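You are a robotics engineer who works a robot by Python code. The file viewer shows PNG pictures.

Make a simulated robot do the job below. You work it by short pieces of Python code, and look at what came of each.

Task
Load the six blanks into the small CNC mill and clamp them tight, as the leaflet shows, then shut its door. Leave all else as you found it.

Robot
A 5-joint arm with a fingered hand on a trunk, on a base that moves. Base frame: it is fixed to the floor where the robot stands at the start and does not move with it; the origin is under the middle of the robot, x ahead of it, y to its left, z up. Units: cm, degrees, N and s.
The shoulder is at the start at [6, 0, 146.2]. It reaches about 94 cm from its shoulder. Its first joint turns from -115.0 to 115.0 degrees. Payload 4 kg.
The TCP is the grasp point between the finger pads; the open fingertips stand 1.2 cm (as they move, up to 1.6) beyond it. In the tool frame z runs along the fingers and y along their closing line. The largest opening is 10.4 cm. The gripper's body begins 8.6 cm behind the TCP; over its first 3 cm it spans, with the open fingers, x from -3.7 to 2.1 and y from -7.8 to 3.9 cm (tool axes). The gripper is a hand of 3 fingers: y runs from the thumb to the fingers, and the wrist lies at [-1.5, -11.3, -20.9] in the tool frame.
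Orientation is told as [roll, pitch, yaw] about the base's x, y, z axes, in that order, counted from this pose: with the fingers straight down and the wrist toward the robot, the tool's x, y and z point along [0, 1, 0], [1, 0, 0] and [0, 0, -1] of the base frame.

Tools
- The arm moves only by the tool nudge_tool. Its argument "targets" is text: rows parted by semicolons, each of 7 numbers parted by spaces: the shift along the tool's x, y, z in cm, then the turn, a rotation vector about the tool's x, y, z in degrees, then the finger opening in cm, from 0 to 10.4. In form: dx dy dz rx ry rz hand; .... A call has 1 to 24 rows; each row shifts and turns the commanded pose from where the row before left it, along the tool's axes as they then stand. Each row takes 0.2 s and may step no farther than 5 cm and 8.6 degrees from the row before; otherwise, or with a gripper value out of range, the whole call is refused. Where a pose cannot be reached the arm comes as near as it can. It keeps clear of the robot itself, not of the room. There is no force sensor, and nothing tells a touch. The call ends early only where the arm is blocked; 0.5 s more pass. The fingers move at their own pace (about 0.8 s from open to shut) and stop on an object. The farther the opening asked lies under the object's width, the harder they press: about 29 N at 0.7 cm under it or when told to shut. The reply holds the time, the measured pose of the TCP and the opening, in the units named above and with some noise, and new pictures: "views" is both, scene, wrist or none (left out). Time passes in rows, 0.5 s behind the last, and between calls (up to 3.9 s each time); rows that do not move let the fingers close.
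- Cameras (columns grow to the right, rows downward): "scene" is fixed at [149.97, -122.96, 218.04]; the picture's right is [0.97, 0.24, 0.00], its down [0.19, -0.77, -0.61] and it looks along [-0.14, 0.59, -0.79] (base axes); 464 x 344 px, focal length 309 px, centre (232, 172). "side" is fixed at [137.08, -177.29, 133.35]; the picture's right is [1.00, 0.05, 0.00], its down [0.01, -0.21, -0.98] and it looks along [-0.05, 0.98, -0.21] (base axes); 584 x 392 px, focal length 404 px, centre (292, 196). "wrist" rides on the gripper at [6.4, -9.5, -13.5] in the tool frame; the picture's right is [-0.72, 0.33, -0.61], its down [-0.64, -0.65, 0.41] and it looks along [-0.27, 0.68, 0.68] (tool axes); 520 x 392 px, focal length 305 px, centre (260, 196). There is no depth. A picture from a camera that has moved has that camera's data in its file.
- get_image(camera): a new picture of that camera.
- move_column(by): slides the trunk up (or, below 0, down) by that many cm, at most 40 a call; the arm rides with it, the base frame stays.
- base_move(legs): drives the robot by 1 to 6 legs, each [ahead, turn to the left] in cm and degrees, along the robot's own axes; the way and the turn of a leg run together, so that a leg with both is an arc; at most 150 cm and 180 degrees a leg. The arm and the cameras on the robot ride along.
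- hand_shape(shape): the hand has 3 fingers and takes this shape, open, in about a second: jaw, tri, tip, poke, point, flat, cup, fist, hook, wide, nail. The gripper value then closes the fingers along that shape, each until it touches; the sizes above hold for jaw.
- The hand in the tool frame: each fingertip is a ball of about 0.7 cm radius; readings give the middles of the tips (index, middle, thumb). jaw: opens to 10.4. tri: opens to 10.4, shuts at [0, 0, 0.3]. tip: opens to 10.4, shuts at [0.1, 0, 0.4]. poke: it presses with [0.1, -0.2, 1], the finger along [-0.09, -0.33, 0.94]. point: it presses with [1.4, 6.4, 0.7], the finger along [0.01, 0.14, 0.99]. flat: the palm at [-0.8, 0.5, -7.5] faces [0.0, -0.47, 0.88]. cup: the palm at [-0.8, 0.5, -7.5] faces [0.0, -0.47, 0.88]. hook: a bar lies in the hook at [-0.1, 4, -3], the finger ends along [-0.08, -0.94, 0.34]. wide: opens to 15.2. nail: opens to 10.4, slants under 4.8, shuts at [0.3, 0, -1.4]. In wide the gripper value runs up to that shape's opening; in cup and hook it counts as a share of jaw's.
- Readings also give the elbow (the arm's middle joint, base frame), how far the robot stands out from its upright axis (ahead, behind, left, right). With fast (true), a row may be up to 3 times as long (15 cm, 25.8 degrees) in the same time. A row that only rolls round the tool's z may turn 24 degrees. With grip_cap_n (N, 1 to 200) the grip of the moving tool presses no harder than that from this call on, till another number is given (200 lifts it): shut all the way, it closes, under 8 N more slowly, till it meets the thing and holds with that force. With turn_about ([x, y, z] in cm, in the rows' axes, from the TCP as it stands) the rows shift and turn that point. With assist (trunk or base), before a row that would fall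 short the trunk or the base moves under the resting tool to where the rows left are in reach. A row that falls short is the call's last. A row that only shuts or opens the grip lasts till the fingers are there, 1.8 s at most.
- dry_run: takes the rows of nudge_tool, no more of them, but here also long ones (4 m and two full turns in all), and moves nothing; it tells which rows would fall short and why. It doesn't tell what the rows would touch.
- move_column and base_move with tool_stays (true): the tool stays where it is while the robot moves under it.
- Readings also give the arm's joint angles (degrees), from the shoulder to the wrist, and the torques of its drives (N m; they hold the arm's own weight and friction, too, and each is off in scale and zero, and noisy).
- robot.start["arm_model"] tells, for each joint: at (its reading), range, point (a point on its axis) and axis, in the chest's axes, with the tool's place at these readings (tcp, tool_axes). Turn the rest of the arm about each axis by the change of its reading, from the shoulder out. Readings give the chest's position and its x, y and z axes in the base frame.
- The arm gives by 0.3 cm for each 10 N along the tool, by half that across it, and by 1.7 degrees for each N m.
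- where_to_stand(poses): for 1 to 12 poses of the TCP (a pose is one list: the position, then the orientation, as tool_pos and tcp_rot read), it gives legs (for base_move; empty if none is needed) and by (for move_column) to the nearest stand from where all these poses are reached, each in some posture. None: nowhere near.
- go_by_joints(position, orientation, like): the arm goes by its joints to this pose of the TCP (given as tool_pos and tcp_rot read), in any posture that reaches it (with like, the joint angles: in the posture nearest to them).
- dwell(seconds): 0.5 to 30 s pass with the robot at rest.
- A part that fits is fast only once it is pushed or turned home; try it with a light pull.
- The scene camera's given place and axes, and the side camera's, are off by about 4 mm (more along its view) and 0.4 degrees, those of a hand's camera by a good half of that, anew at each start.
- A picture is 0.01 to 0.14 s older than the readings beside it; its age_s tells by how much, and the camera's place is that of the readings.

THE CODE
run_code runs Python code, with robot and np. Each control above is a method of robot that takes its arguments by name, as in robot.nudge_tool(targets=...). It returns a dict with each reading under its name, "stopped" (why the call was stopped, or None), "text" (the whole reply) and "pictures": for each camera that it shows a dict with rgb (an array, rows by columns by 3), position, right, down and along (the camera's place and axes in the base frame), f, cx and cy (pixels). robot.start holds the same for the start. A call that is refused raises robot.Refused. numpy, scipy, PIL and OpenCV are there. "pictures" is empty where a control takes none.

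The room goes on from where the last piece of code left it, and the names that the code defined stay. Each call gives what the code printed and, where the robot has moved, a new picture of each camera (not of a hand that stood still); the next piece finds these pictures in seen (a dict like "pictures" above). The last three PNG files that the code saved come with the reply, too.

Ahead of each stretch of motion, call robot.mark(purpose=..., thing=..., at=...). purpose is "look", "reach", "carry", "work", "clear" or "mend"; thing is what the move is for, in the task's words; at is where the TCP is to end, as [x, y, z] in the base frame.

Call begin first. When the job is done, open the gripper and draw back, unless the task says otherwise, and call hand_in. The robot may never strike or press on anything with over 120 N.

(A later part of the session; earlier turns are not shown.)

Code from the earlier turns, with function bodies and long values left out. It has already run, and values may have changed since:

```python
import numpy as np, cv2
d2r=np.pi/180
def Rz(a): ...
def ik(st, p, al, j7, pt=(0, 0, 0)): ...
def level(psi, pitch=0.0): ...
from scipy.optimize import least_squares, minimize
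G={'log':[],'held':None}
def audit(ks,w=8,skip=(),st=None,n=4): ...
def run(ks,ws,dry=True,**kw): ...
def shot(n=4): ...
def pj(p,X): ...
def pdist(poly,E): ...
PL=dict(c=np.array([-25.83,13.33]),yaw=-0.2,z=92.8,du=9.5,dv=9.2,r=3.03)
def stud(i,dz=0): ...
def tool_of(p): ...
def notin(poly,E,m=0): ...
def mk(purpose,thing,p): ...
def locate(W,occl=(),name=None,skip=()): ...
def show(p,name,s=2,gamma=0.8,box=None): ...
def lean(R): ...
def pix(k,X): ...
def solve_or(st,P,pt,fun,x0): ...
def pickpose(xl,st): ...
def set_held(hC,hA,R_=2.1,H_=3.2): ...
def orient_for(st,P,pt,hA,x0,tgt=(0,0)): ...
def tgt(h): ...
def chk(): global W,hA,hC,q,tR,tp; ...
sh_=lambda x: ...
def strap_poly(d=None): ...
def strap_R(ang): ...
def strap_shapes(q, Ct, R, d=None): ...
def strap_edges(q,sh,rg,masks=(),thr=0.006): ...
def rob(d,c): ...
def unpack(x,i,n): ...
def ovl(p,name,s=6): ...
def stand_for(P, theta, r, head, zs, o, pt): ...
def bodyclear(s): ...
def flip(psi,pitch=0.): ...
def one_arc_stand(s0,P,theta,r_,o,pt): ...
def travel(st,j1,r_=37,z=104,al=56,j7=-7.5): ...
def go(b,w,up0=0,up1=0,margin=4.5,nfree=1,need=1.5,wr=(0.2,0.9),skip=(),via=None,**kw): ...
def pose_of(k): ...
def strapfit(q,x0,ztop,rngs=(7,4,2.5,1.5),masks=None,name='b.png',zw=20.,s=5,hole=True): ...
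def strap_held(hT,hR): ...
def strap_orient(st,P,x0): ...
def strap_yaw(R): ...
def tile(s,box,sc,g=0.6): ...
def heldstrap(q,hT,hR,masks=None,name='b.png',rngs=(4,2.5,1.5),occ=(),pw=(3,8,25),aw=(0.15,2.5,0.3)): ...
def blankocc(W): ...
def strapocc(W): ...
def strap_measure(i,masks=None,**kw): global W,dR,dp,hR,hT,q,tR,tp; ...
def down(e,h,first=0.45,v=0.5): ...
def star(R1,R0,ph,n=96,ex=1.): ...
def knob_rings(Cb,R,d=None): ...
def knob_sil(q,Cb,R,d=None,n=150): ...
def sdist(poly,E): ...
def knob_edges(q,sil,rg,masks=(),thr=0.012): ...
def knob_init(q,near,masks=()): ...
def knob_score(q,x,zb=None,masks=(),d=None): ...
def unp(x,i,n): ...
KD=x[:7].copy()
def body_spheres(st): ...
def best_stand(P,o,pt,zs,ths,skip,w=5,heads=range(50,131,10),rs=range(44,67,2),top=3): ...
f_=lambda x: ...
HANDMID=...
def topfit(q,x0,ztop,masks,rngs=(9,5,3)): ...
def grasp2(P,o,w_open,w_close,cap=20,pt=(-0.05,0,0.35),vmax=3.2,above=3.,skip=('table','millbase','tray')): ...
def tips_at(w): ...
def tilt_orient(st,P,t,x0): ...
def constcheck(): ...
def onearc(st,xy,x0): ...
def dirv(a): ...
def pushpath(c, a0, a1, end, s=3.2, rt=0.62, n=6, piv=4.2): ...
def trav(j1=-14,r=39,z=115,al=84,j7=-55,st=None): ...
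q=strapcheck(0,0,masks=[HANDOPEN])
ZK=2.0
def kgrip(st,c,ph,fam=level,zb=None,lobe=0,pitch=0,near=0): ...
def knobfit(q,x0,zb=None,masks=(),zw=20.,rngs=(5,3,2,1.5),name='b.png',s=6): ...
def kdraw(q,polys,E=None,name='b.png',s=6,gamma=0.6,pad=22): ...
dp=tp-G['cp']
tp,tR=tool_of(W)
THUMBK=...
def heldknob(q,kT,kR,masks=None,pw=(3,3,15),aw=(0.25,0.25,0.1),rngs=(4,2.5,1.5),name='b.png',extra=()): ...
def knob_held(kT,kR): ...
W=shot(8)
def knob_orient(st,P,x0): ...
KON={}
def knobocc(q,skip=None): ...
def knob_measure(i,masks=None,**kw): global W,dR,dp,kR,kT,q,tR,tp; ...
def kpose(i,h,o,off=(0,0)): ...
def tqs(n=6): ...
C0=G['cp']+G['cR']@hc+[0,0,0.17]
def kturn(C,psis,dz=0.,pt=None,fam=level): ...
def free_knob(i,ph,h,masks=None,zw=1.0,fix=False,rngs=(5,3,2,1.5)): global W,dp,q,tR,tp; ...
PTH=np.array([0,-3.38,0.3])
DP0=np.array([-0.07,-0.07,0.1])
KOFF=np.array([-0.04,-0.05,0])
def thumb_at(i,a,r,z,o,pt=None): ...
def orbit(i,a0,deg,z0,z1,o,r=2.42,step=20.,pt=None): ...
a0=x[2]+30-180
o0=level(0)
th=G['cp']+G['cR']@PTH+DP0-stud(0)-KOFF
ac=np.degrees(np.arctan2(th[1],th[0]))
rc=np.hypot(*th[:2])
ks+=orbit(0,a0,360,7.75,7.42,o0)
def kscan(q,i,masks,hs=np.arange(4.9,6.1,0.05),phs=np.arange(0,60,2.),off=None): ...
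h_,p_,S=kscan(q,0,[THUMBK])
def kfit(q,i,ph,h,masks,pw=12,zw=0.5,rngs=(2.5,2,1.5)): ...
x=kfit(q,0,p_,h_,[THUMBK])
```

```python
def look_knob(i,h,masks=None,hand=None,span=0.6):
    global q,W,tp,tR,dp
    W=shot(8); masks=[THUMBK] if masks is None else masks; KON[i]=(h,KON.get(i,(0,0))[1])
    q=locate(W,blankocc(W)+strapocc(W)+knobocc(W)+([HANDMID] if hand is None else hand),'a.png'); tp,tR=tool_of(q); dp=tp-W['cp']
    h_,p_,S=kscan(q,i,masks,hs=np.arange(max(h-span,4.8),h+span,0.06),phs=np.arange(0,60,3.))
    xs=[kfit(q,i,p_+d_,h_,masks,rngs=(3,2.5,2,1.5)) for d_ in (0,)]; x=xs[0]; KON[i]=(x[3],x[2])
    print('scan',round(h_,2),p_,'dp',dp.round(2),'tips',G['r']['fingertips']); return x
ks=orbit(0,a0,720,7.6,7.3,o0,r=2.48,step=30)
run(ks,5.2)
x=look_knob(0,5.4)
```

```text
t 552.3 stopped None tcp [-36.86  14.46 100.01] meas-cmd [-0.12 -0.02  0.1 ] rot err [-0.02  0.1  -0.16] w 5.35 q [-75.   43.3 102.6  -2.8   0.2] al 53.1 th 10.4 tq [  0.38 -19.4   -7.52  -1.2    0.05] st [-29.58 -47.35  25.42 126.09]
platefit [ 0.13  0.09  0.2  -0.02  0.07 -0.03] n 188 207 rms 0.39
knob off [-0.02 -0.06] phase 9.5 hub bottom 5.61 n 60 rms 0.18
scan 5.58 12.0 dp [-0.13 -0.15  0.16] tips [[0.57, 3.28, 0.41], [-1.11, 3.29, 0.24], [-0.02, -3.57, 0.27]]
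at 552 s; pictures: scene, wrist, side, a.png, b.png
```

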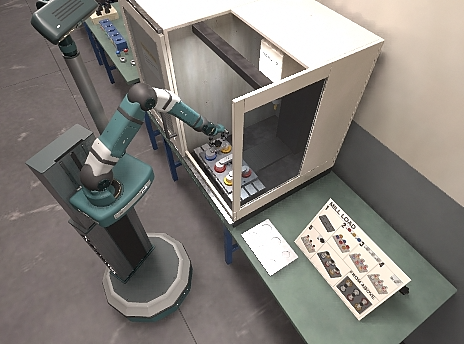

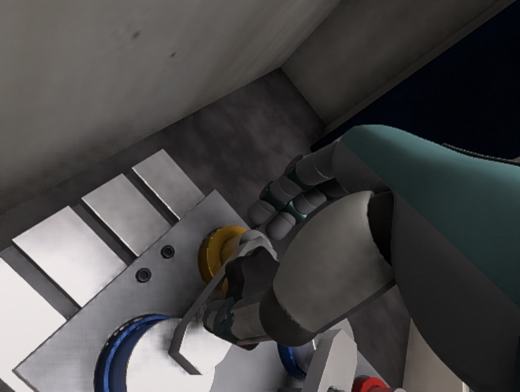

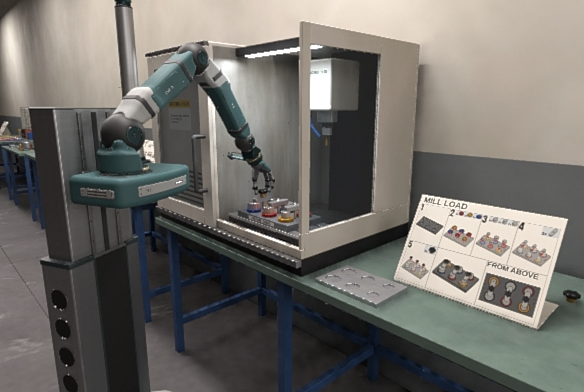

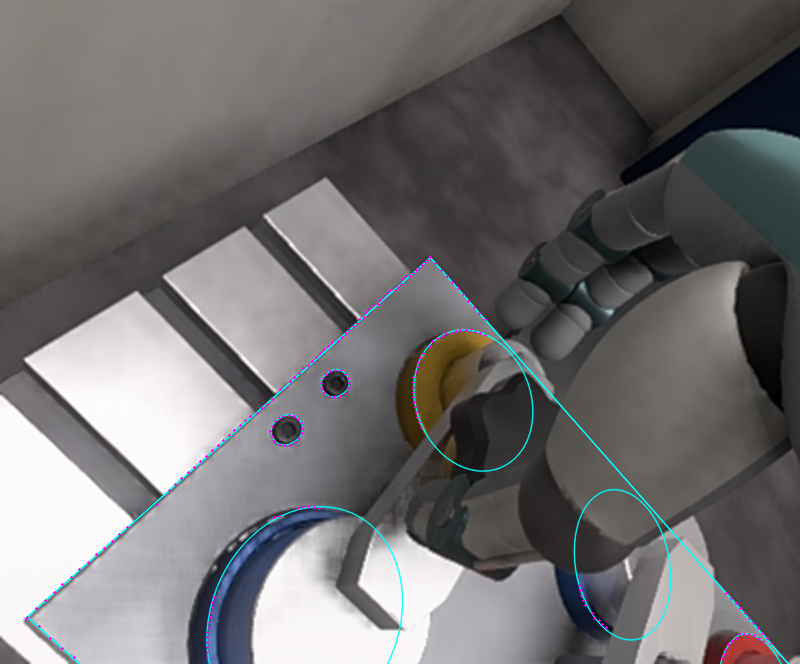

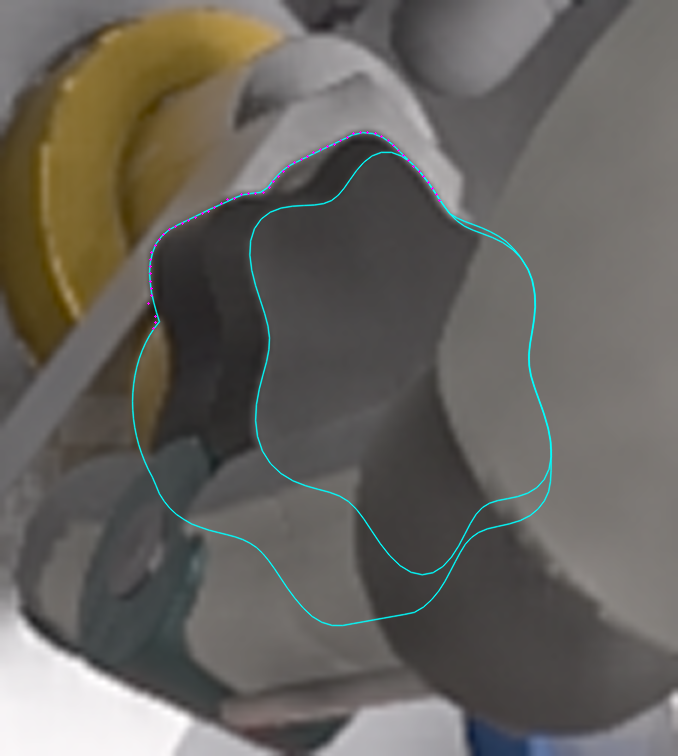

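```python
import io,contextlib
def quiet(f,*a,**k):
    with contextlib.redirect_stdout(io.StringIO()): return f(*a,**k)
SOFF={0:np.array([0.08,0.06,0.84])}
def relknob(Ws,i,h,masks=None,hand=None,span=0.5,ko=None):
    masks=[THUMBK] if masks is None else masks; hand=[HANDMID] if hand is None else hand
    q=quiet(locate,Ws,blankocc(Ws)+strapocc(Ws)+knobocc(Ws)+hand)
    km=knob_sil(q,stud(i,h),Rz(0),KD*np.array([1.06,1.32,1,1,1.08,1.1,1]),n=40)
    s=quiet(strapfit,q,[*(stud(i)[:2]+SOFF[i][:2]),SOFF[i][2]],PL['z']+5.04,masks=masks+hand+[km],hole=False,zw=300,rngs=(4,3,2,1.5),name='c.png')
    sh=np.r_[s[:2]-stud(i)[:2]-SOFF[i][:2],0]; off=(KOFF if ko is None else ko)+sh
    h_,p_,S=kscan(q,i,masks,hs=np.arange(max(h-span,4.8),h+span,0.06),phs=np.arange(0,60,3.),off=off)
    x=np.array([off[0],off[1],p_,h_],float); f=lambda x:knob_sil(q,stud(i,x[3])+[x[0],x[1],0],Rz(x[2]))
    for rg in (3,2.5,2,1.5):
        E=knob_edges(q,f(x),rg,masks)
        x=least_squares(lambda x:np.r_[rob(pdist(f(x),E),max(rg/3,0.5)),40*(x[:2]-off[:2])],x,x_scale=[1,1,20,1]).x
    d=pdist(f(x),E); x[2]%=60
    print('t %.0f strap shift'%Ws['t'],sh[:2].round(2),'yaw %.1f'%s[2],'knob off',(x[:2]-sh[:2]).round(2),'phase %.1f hub bottom %.2f'%(x[2],x[3]),'n',len(E),'rms %.2f'%np.sqrt(np.mean(d[abs(d)<1]**2)))
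    kdraw(q,[f(x),pj(q,knob_rings(stud(i,x[3])+[x[0],x[1],0],Rz(x[2]))[8])],E); return x,q
for Ws in G['shots'][-6:]:
    relknob(Ws,0,5.75)
```

```text
t 538 strap shift [0.   0.03] yaw 1.0 knob off [-0.06 -0.06] phase 9.7 hub bottom 5.89 n 106 rms 0.33
t 539 strap shift [ 0.05 -0.06] yaw 1.2 knob off [-0.06 -0.06] phase 10.0 hub bottom 5.98 n 102 rms 0.36
t 540 strap shift [-0.03  0.02] yaw 1.2 knob off [-0.05 -0.06] phase 57.7 hub bottom 5.88 n 106 rms 0.31
t 542 strap shift [1.21 0.4 ] yaw 17.4 knob off [-0.03 -0.05] phase 6.9 hub bottom 5.84 n 39 rms 0.46
t 547 strap shift [ 0.03 -0.  ] yaw 1.0 knob off [-0.06 -0.04] phase 41.5 hub bottom 5.73 n 58 rms 0.21
t 552 strap shift [0.05 0.  ] yaw 1.1 knob off [-0.05 -0.05] phase 9.5 hub bottom 5.58 n 59 rms 0.18
at 552 s; pictures: c.png, b.png
```

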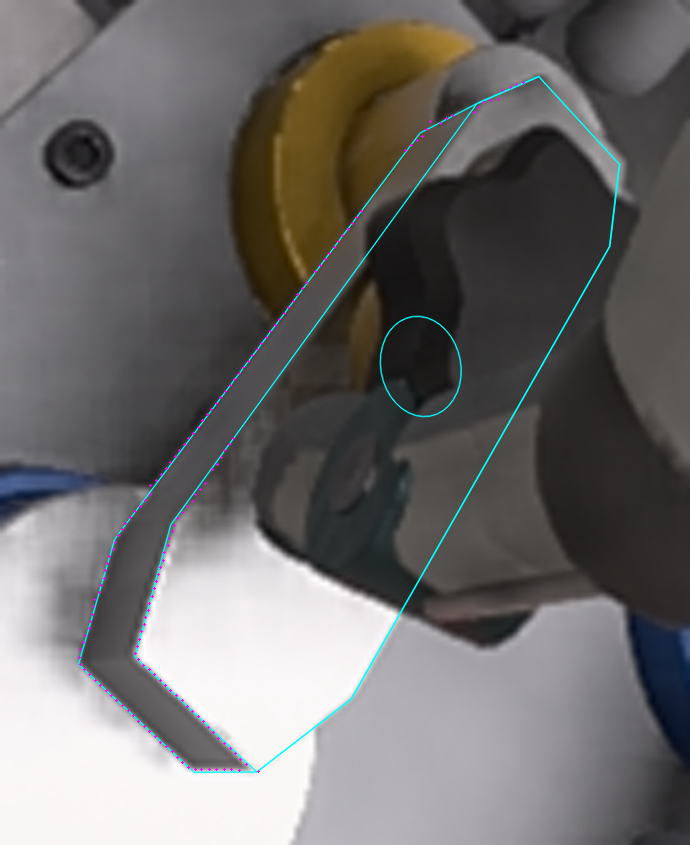

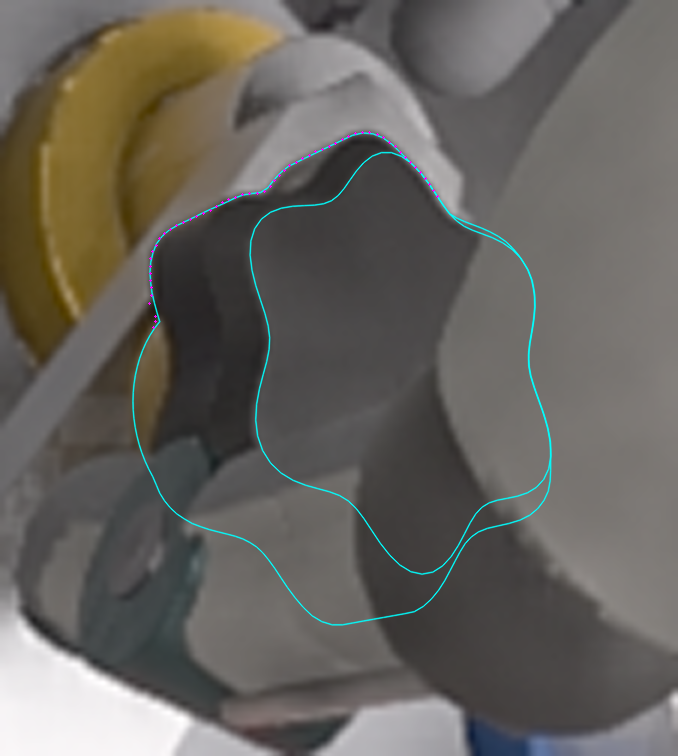

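```python
ks=orbit(0,a0,720,7.45,7.25,o0,r=2.2,step=30)
run(ks,5.2)
W=shot(8); KON[0]=(5.3,0); x,q=relknob(W,0,5.3); print(G['r']['fingertips'])
```

```text
t 557.6 stopped None tcp [-36.58  14.58  99.82] meas-cmd [ 0.05 -0.17 -0.04] rot err [ 0.1   0.02 -0.01] w 5.38 q [-74.8  43.6 102.5  -3.2   0.1] al 52.9 th 10.2 tq [ -0.03 -19.68  -7.56  -1.33   0.04] st [-29.58 -47.35  25.42 126.09]
t 558 strap shift [ 0.04 -0.01] yaw 1.1 knob off [-0.05 -0.05] phase 52.7 hub bottom 5.37 n 63 rms 0.20
[[0.57, 3.28, 0.41], [-1.11, 3.29, 0.24], [-0.02, -3.57, 0.27]]
at 558 s; pictures: scene, wrist, side, c.png, b.png
```

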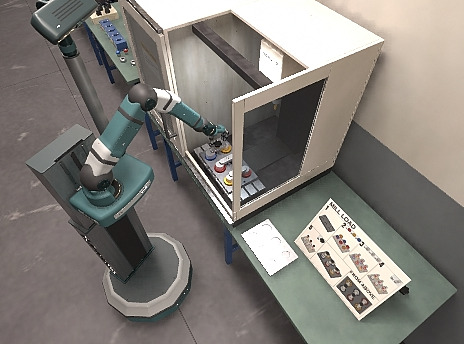

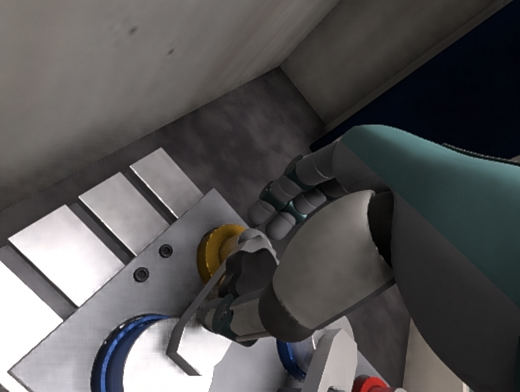

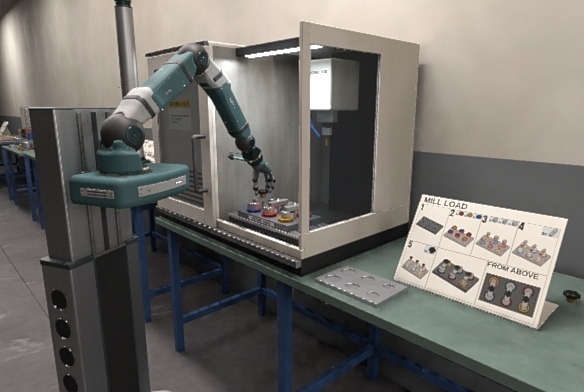

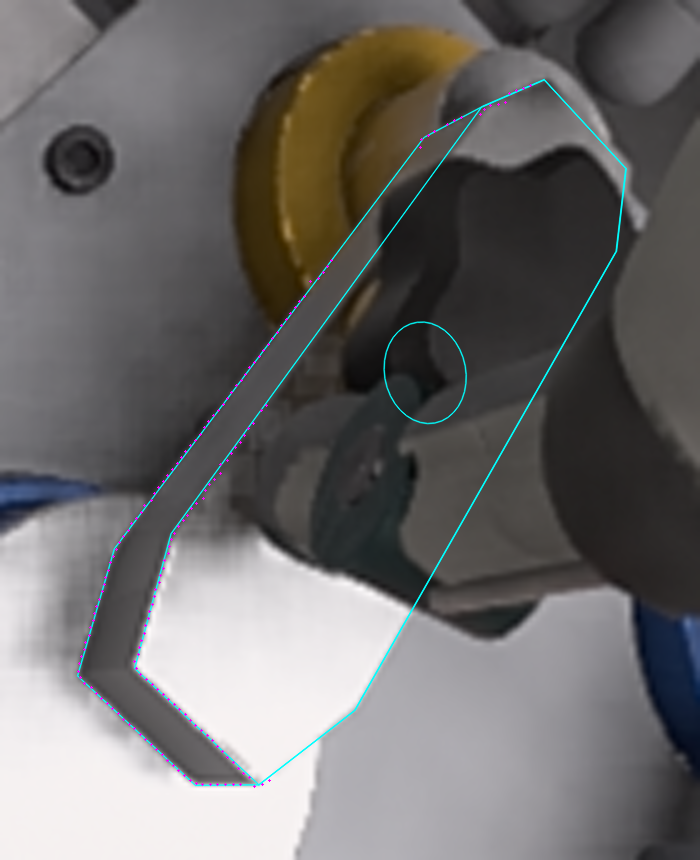

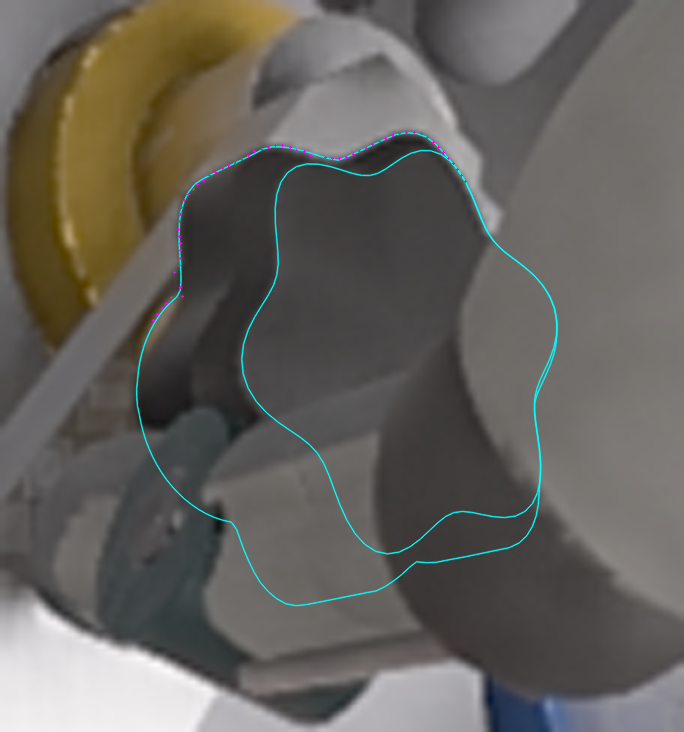

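```python
ks=orbit(0,a0,1080,7.25,7.0,o0,r=2.2,step=30)
run(ks,5.2)
W=shot(8); KON[0]=(5.1,0); x,q=relknob(W,0,5.1); print(G['r']['fingertips'])
```

```text
t 566.0 stopped None tcp [-37.01  15.19 100.27] meas-cmd [-0.37  0.44  0.66] rot err [ 0.01  0.51 -1.01] w 4.8 q [-74.7  43.6 101.3  -2.2   1.3] al 52.7 th 10.1 tq [22.29 -9.4   4.65  3.53 -2.13] st [-29.61 -47.36  25.43 126.09]
t 566 strap shift [ 0.03 -0.01] yaw 0.4 knob off [-0.06 -0.04] phase 42.7 hub bottom 5.31 n 33 rms 0.26
[[0.57, 3.28, 0.41], [-1.11, 3.29, 0.24], [1.08, -1.93, 0.04]]
at 566 s; pictures: scene, wrist, side, c.png, b.png
```

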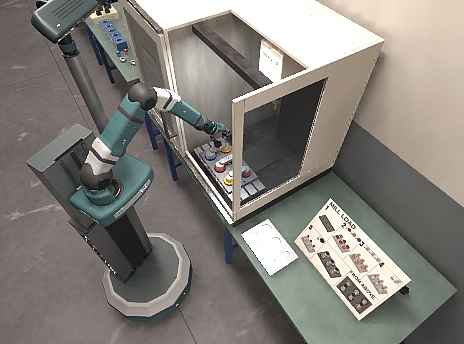

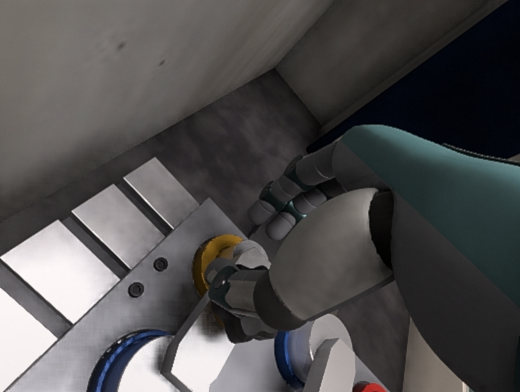

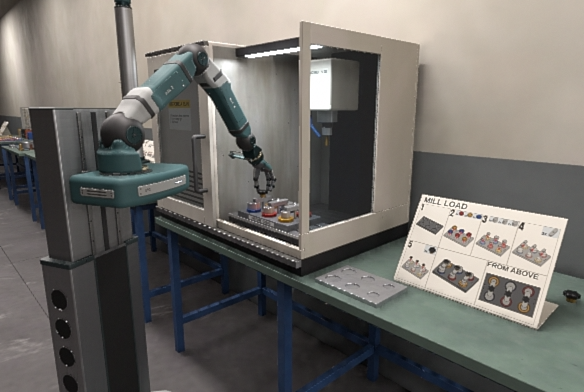

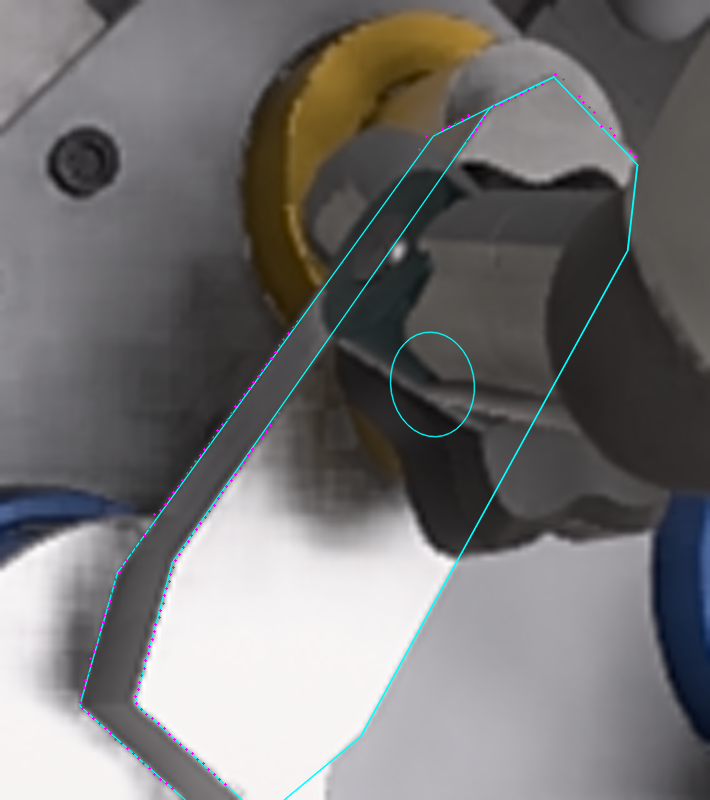

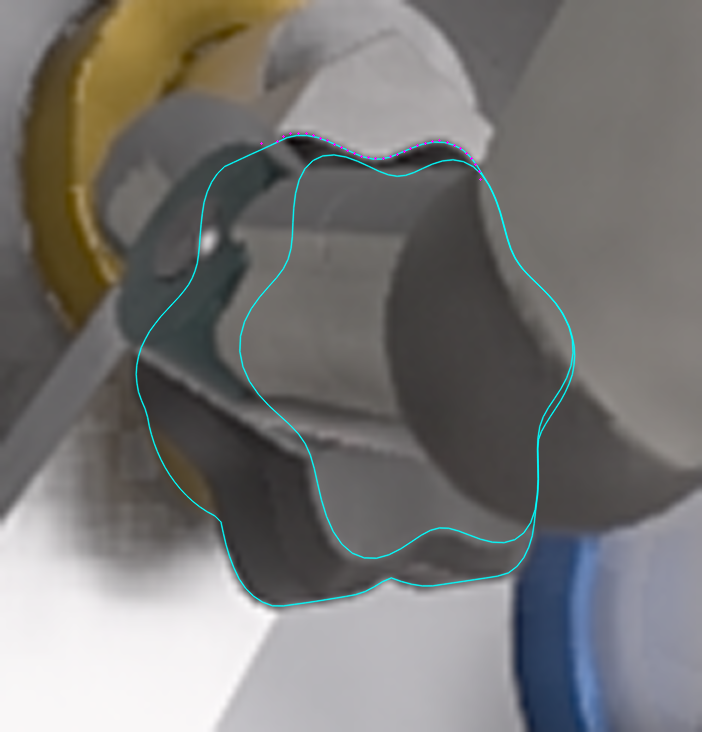

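```python
tp,tR=tool_of(q); th=tp+tR@np.array(G['r']['fingertips'][2])-stud(0); nom=G['cp']+G['cR']@PTH+DP0-stud(0); print(th,nom,G['r']['text'][:600])
tgt=th.copy(); tgt[2]=7.3
P_=[nom+(tgt-nom)*f for f in (0.3,0.6,0.85,1.0)]+[tgt+[-0.5,-0.1,0],tgt+[-0.9,-0.3,0]]
ks=[ik(G['st'],stud(0)+p_-DP0,*o0,PTH) for p_ in P_]
mk('mend','star knob',ks[-1]['p']); run(ks,5.2)
print(G['r']['fingertips']); W=shot(8); show(W,'a.png',2,0.6)
```

```text
[-2.56 -0.37  7.85] [-0.78 -2.12  7.  ] time: 566.0
tool_pos: [117.63, -15.36, 100.27]
tcp_rot: [0.5, -0.1, 55.4]
width: 4.8
shape: jaw
fingertips: [[0.57, 3.28, 0.41], [-1.11, 3.29, 0.24], [1.08, -1.93, 0.04]]
joint angles: [-74.7, 43.6, 0.0, 101.3, 0.0, -2.2, 1.3]
joint torques: [22.29, -9.4, 0.23, 4.65, -0.06, 3.53, -2.13]
elbow: [99.74, -45.59, 147.83]
joints allow a turn about the tool's z of: [0.0, 0.0]
trunk travel left (down, up): [-77.4, 21.6]
robot x, y, heading: [79.38, -65.59, -18.5]
stands out: [28.6, 28.6, 65.8, 32.6]
chest position: [79.2, -65.09, 126.05]
chest axes: [[0.9492, -0.3145, 0.0033], [0.3145, 0.9492, -0.002
t 567.7 stopped None tcp [-39.4  15.9  99.9] meas-cmd [ 0.05 -0.27 -0.01] rot err [-0.12  0.08 -0.08] w 5.13 q [-77.1  45.9  97.5  -0.4   0.1] al 53.0 th 12.5 tq [  0.27 -19.55  -6.28  -0.73   0.05] st [-29.61 -47.36  25.43 126.08]
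[[0.57, 3.28, 0.41], [-1.11, 3.29, 0.24], [0.05, -3.34, 0.18]]
at 568 s; pictures: scene, wrist, side, a.png
```

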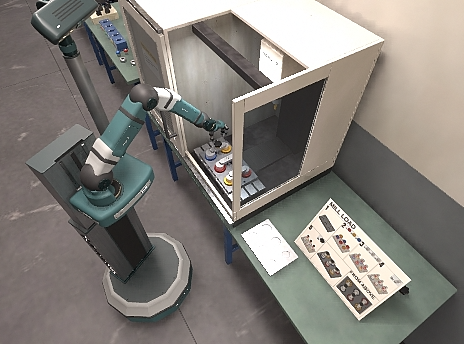

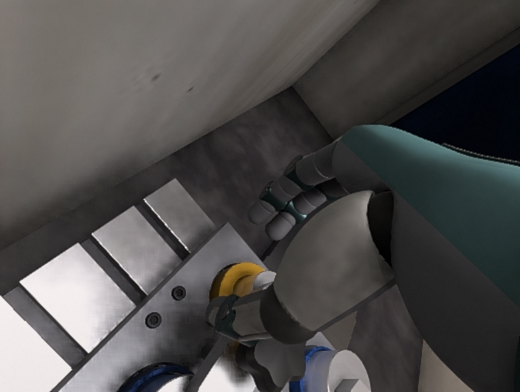

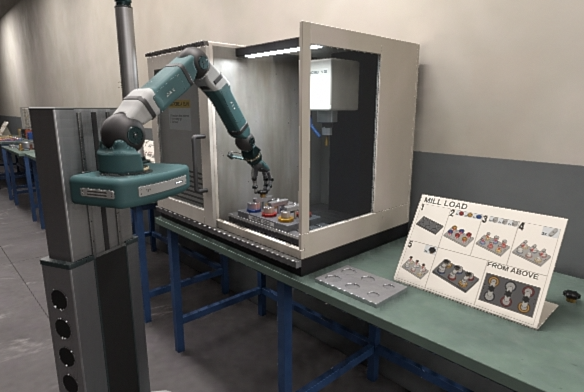

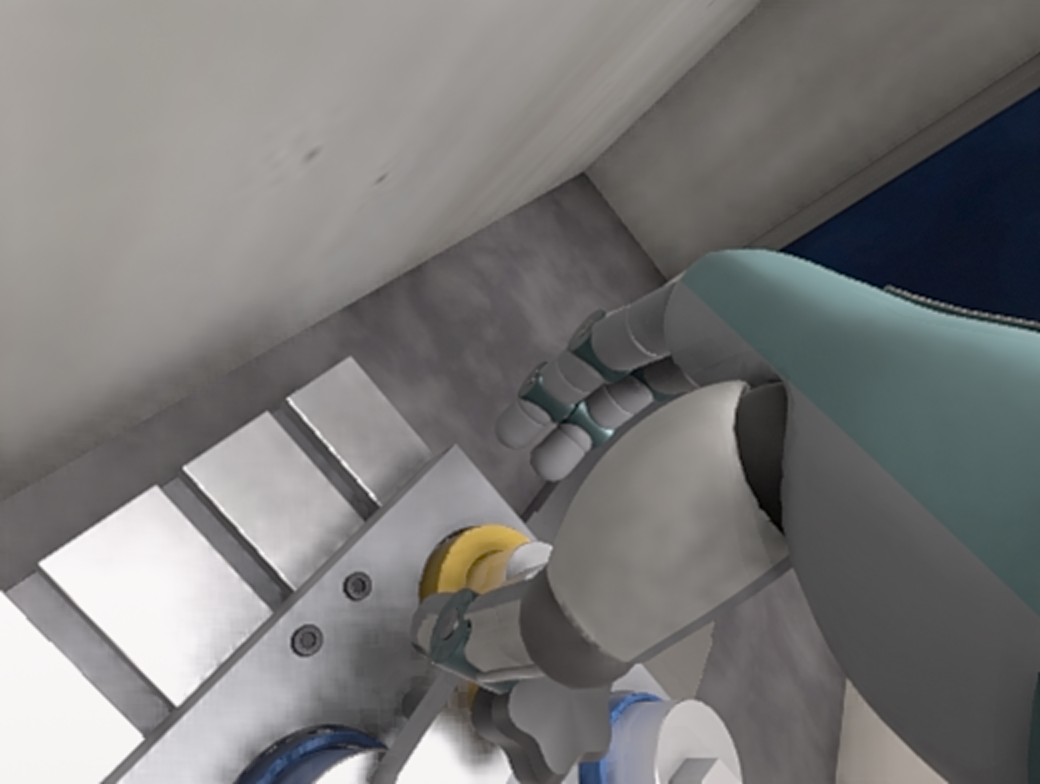

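```python
x,q=relknob(W,0,5.3,masks=[np.array([[200,290],[270,280],[280,250],[520,120],[520,345],[300,345],[250,348],[205,335]],float)])
ph=x[2]; psi=(ph-10.5-30+30)%60+0; psi=30+(ph-10.5-30+30)%60-30; print(psi)
zc=x[3]+ZK
def kcen(i,z): return stud(i,z)+KOFF-DP0
PTC=np.array([0.03,-0.1,0.3])
th=G['cp']+G['cR']@PTH+DP0-stud(0)-KOFF; ac=np.degrees(np.arctan2(th[1],th[0])); rc=np.hypot(*th[:2])
ke=ik(G['st'],kcen(0,zc),*level(psi),PTC); te=ke['p']+ke['R']@PTH+DP0-stud(0)-KOFF; ae=np.degrees(np.arctan2(te[1],te[0])); print(ac,rc,ae,te)
fs=np.linspace(0,1,8)[1:]
ks=[thumb_at(0,ac+(ae-ac)*f,rc+(np.hypot(*te[:2])-rc)*f+0.2*np.sin(np.pi*f),th[2]+(te[2]-th[2])*f,level(psi*f)) for f in fs]
audit(ks,5.2,skip=('stud1',)); print([np.round([np.hypot(*(k['p']+k['R']@t+DP0-stud(0))[:2]) for t in tips_at(5.2)],1) for k in ks])
```

```text
t 568 strap shift [ 0.   -0.01] yaw 0.6 knob off [-0.03 -0.07] phase 56.7 hub bottom 5.28 n 82 rms 0.30
46.21588871787286
-169.68479171421725 3.4805852244743374 -30.01208795246728 [ 2.84 -1.64  7.3 ]
rows 7 ok True lim 28.5 Dmax 50.6 self 6.8 [('s1', (0.0, 3, 71)), ('bFL', (1.9, 3, 71)), ('bBL', (2.5, 6, 71)), ('lbody', (2.7, 0, 31))]
[array([7.3, 6.5, 3.6]), array([6.6, 5.7, 3.6]), array([5.7, 4.9, 3.6]), array([4.9, 4.1, 3.6]), array([4.1, 3.6, 3.5]), array([3.6, 3.4, 3.3]), array([3.4, 3.5, 3.2])]
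at 568 s; pictures: c.png, b.png
```

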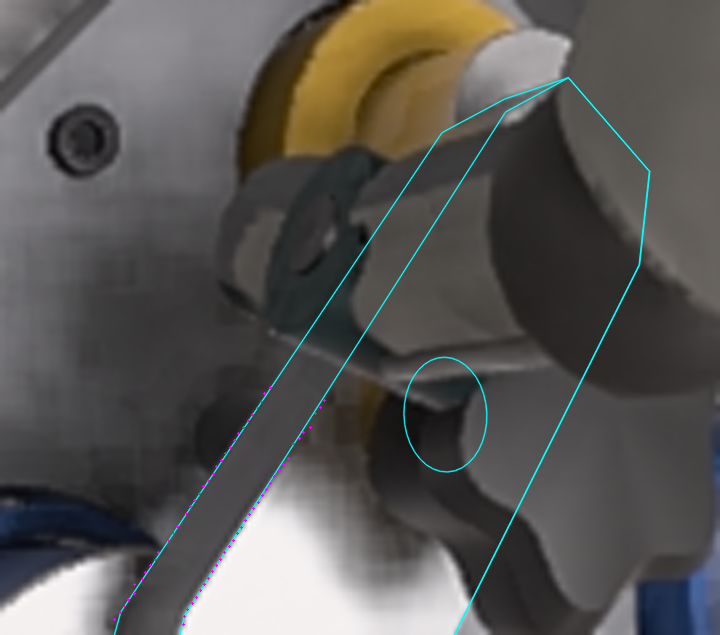

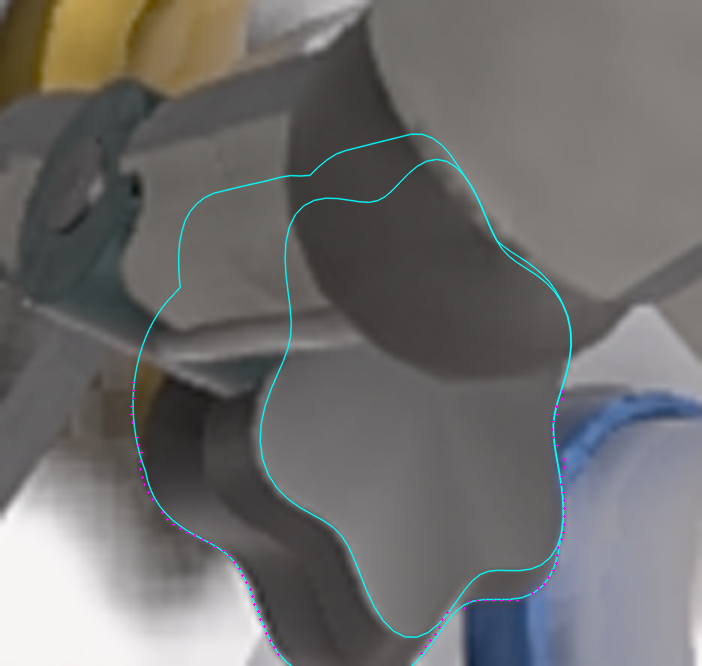

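```python
G['held']=None
psi=32
ke=ik(G['st'],kcen(0,zc),*level(psi),PTC); te=ke['p']+ke['R']@PTH+DP0-stud(0)-KOFF; ae=np.degrees(np.arctan2(te[1],te[0]))
fs=np.linspace(0,1,7)[1:]
ks=[thumb_at(0,ac+(ae-ac)*f,rc+(np.hypot(*te[:2])-rc)*f+0.25*np.sin(np.pi*f),th[2]+(te[2]-th[2])*f,level(psi*f)) for f in fs]
audit(ks,5.2,skip=('stud1',))
mk('reach','star knob',ks[-1]['p']); run(ks,5.2)
W=shot(10); x,q=relknob(W,0,5.3); show(W,'a.png',7,0.55,box=(170,190,310,330))
```

```text
rows 6 ok True lim 33.9 Dmax 50.5 self 7.0 [('s1', (1.4, 4, 55)), ('bBL', (2.6, 5, 35)), ('lbody', (2.7, 0, 31)), ('bFL', (2.8, 1, 55))]
t 569.4 stopped None tcp [-35.47  13.31  99.9 ] meas-cmd [-0.03 -0.19  0.03] rot err [-0.28 -0.14  0.11] w 5.12 q [-76.6  41.7 111.  -17.6 -41.6] al 45.1 th 12.0 tq [  0.79 -17.92  -5.59  -0.74   0.01] st [-29.61 -47.35  25.43 126.08]
t 569 strap shift [-0.03  0.09] yaw 0.3 knob off [-0.03 -0.05] phase 56.8 hub bottom 5.16 n 108 rms 0.36
at 569 s; pictures: scene, wrist, side, c.png, b.png, a.png
```

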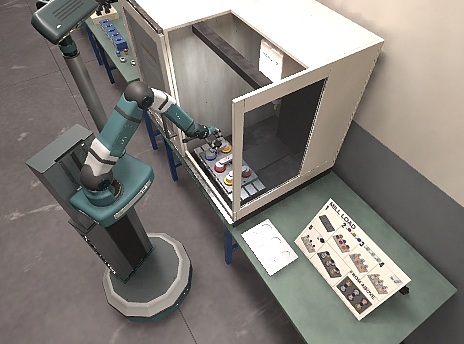

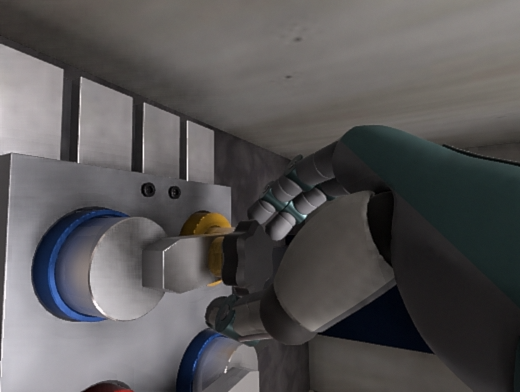

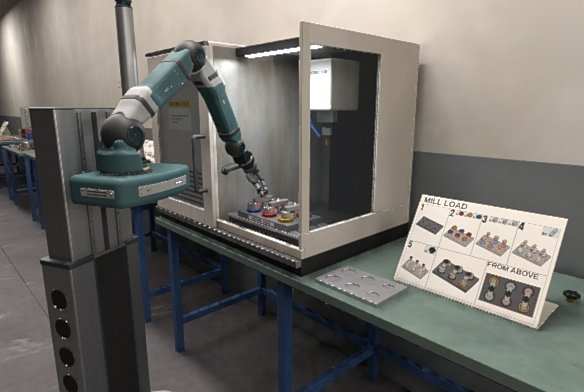

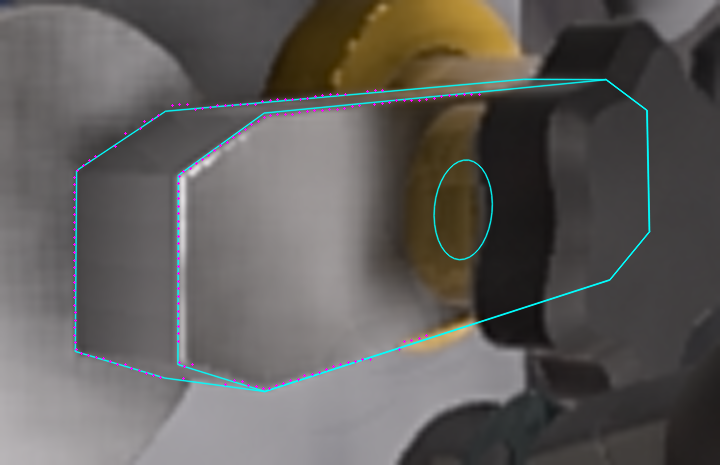

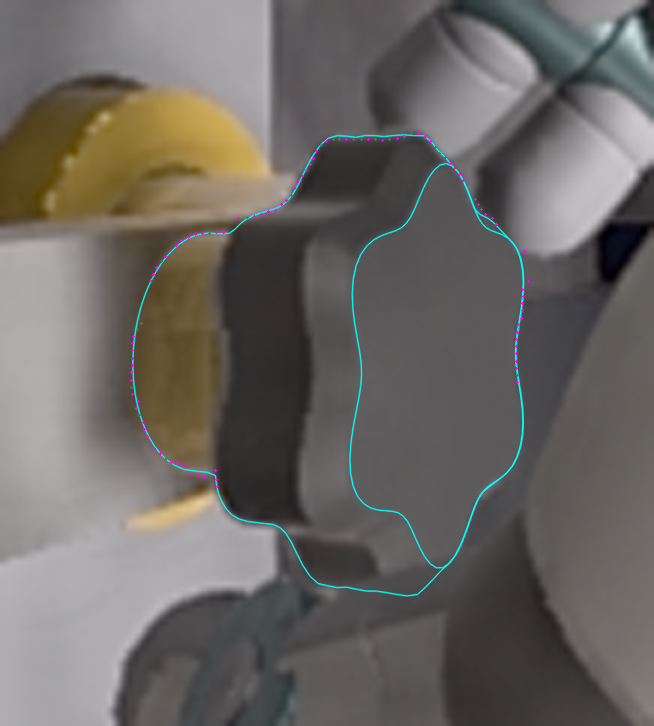

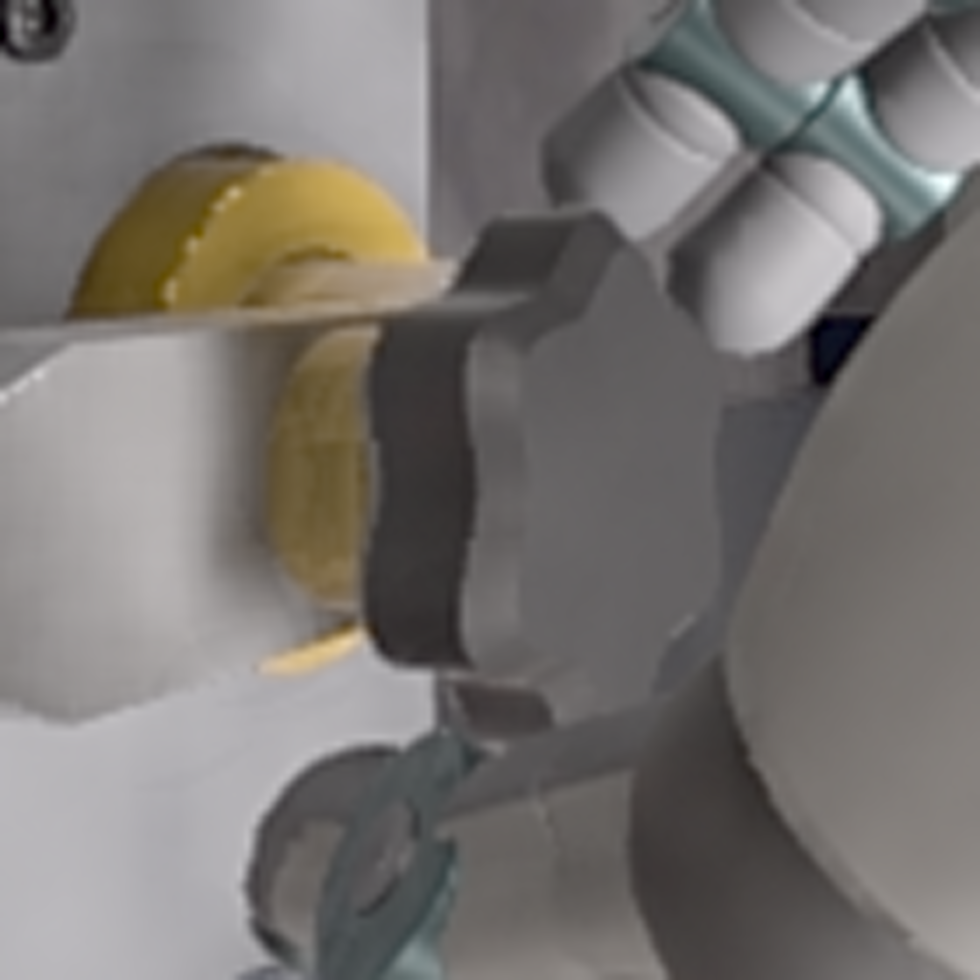

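```python
def feel(tag=''):
    tq=np.array(G['r']['joint torques'])[[0,1,3,5,6]]; ft=np.array(G['r']['fingertips'])
    print('   ',tag,'tq',tq,'tips',ft.round(2).tolist())
zc=5.12+ZK; C0=kcen(0,zc)+[0.03,0.08,0]
mk('work','star knob',C0)
k0=ik(G['st'],C0,*level(32),PTC)
run([k0,k0],[5.2,2.4],grip_cap_n=20); feel('closed')
run(kturn(C0,[27,21.5,16],pt=PTC),2.4); feel('turned')
W=shot(8); x,q=relknob(W,0,5.15,span=0.3)
```

```text
t 570.7 stopped None tcp [-35.43  13.31  99.52] meas-cmd [-0.01 -0.27 -0.19] rot err [-0.27 -0.    0.05] w 3.58 q [-76.5  42.  110.9 -18.  -41.5] al 44.9 th 11.9 tq [ -0.78 -17.94  -5.53  -0.69   0.12] st [-29.61 -47.35  25.43 126.08]
    closed tq [ -0.78 -17.94  -5.53  -0.69   0.12] tips [[0.61, 2.49, 0.45], [-1.1, 2.53, 0.38], [0.05, -2.45, 0.24]]
t 571.7 stopped None tcp [-35.53  13.4   99.53] meas-cmd [-0.19 -0.25 -0.2 ] rot err [ 0.15 -0.06  0.5 ] w 3.17 q [-75.3  42.3 106.3  -7.5 -20.4] al 51.1 th 10.7 tq [ -1.41 -19.86  -7.02  -1.3    0.43] st [-29.61 -47.35  25.42 126.07]
    turned tq [ -1.41 -19.86  -7.02  -1.3    0.43] tips [[0.72, 2.25, 0.45], [-1.1, 2.32, 0.3], [-0.71, -2.51, 0.27]]
t 572 strap shift [-0.02  0.02] yaw 0.4 knob off [-0.03 -0.05] phase 56.2 hub bottom 5.19 n 94 rms 0.24
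at 572 s; pictures: scene, wrist, side, c.png, b.png
```

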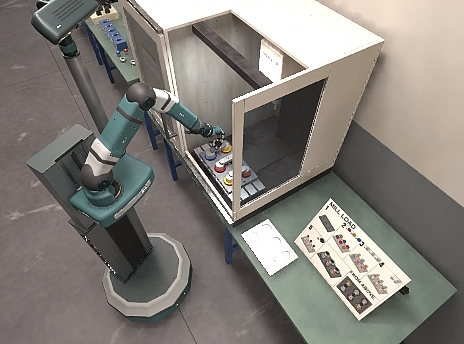

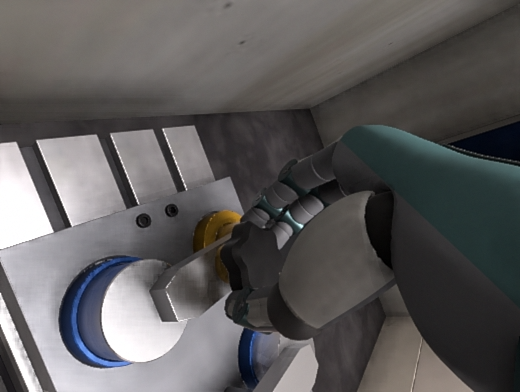

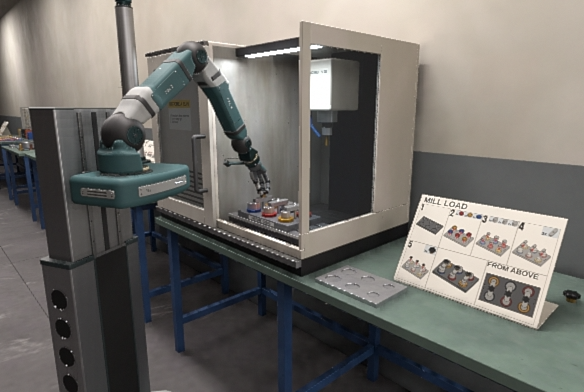

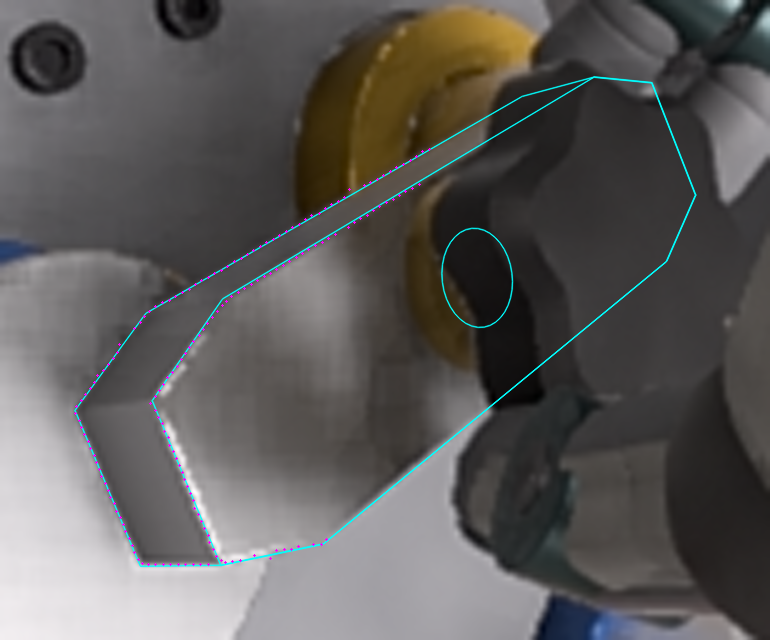

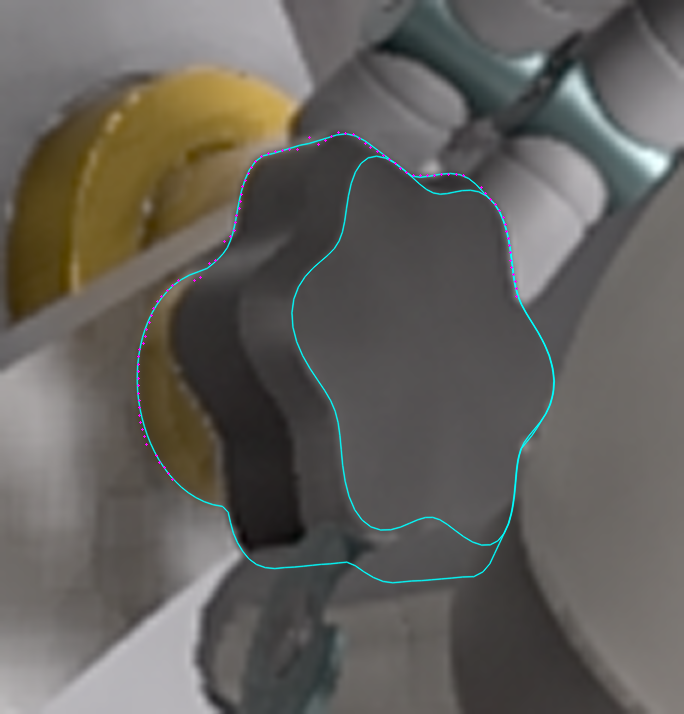

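```python
run(kturn(C0,[16,10,4],pt=PTC),2.2,grip_cap_n=29); feel('turned')
W=shot(8); x,q=relknob(W,0,5.15,span=0.3)
```

```text
t 572.8 stopped None tcp [-35.47  13.41  99.58] meas-cmd [-0.2  -0.27 -0.15] rot err [ 0.07 -0.27  0.83] w 2.97 q [-74.3  42.5 105.2  -4.8  -5.5] al 52.9 th 9.7 tq [ -0.82 -19.99  -7.2   -1.3    0.65] st [-29.61 -47.35  25.43 126.07]
    turned tq [ -0.82 -19.99  -7.2   -1.3    0.65] tips [[0.72, 2.25, 0.45], [-1.19, 2.28, 0.29], [-0.67, -2.41, 0.2]]
t 573 strap shift [-0.01  0.01] yaw 0.5 knob off [-0.04 -0.05] phase 43.6 hub bottom 5.23 n 101 rms 0.28
at 573 s; pictures: scene, wrist, side, c.png, b.png
```

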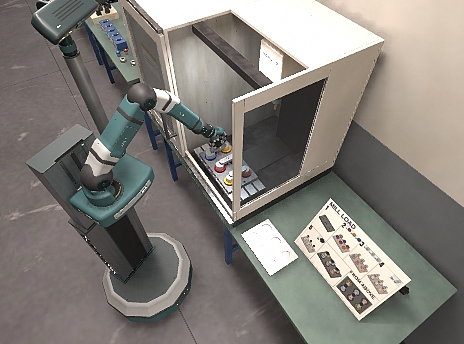

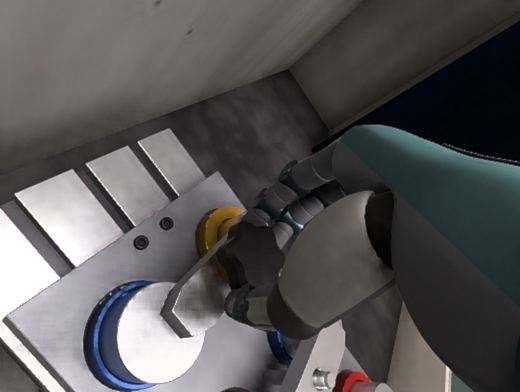

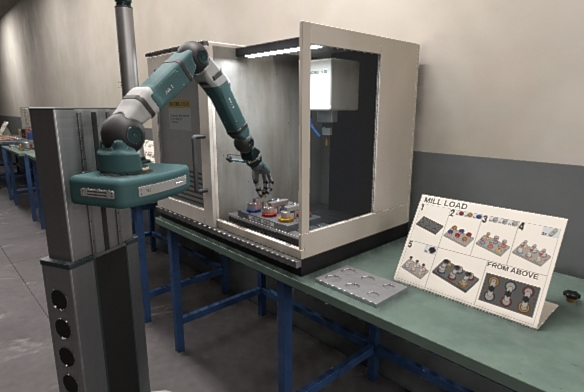

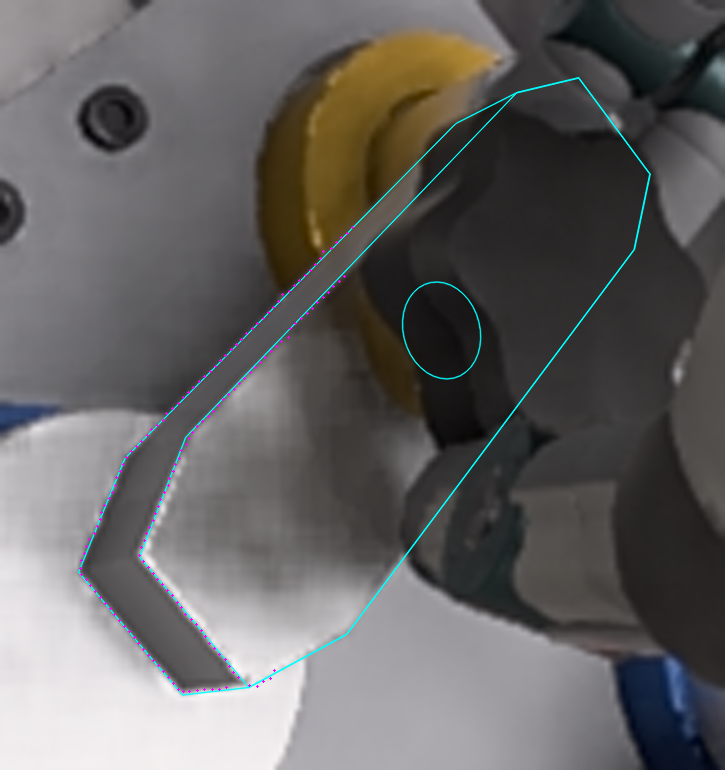

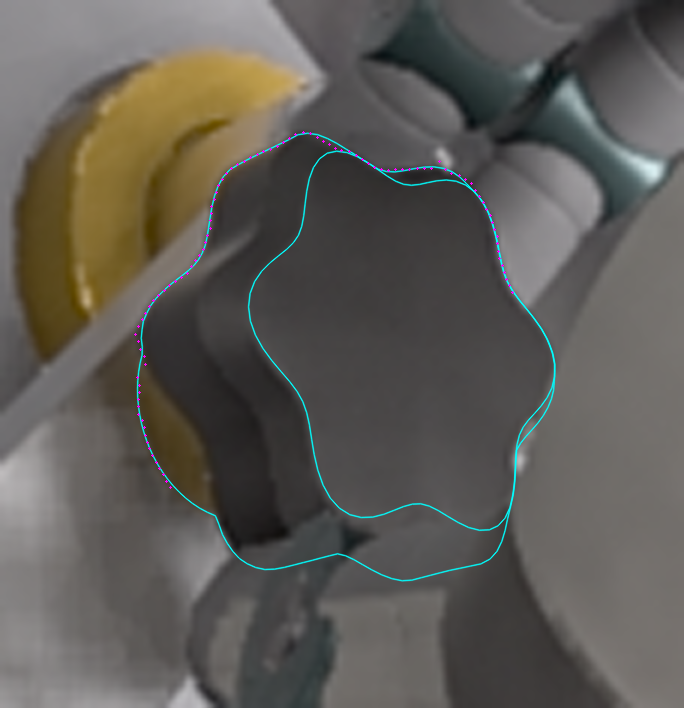

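```python
run(kturn(C0,[-1,-6.5,-12],pt=PTC),2.2); feel('turned')
W=shot(8); x,q=relknob(W,0,5.15,span=0.3)
```

```text
t 573.8 stopped None tcp [-35.38  13.35  99.57] meas-cmd [-0.21 -0.33 -0.15] rot err [ 0.08 -0.32  1.05] w 2.96 q [-73.1  42.3 106.9  -7.1  14.3] al 52.1 th 8.5 tq [ -1.5  -18.85  -7.14  -1.52   0.91] st [-29.61 -47.35  25.43 126.07]
    turned tq [ -1.5  -18.85  -7.14  -1.52   0.91] tips [[0.59, 2.45, 0.48], [-1.19, 2.28, 0.29], [-0.47, -2.41, 0.14]]
t 574 strap shift [-0.01  0.  ] yaw 0.5 knob off [-0.06 -0.05] phase 26.3 hub bottom 5.32 n 101 rms 0.26
at 574 s; pictures: scene, wrist, side, c.png, b.png
```

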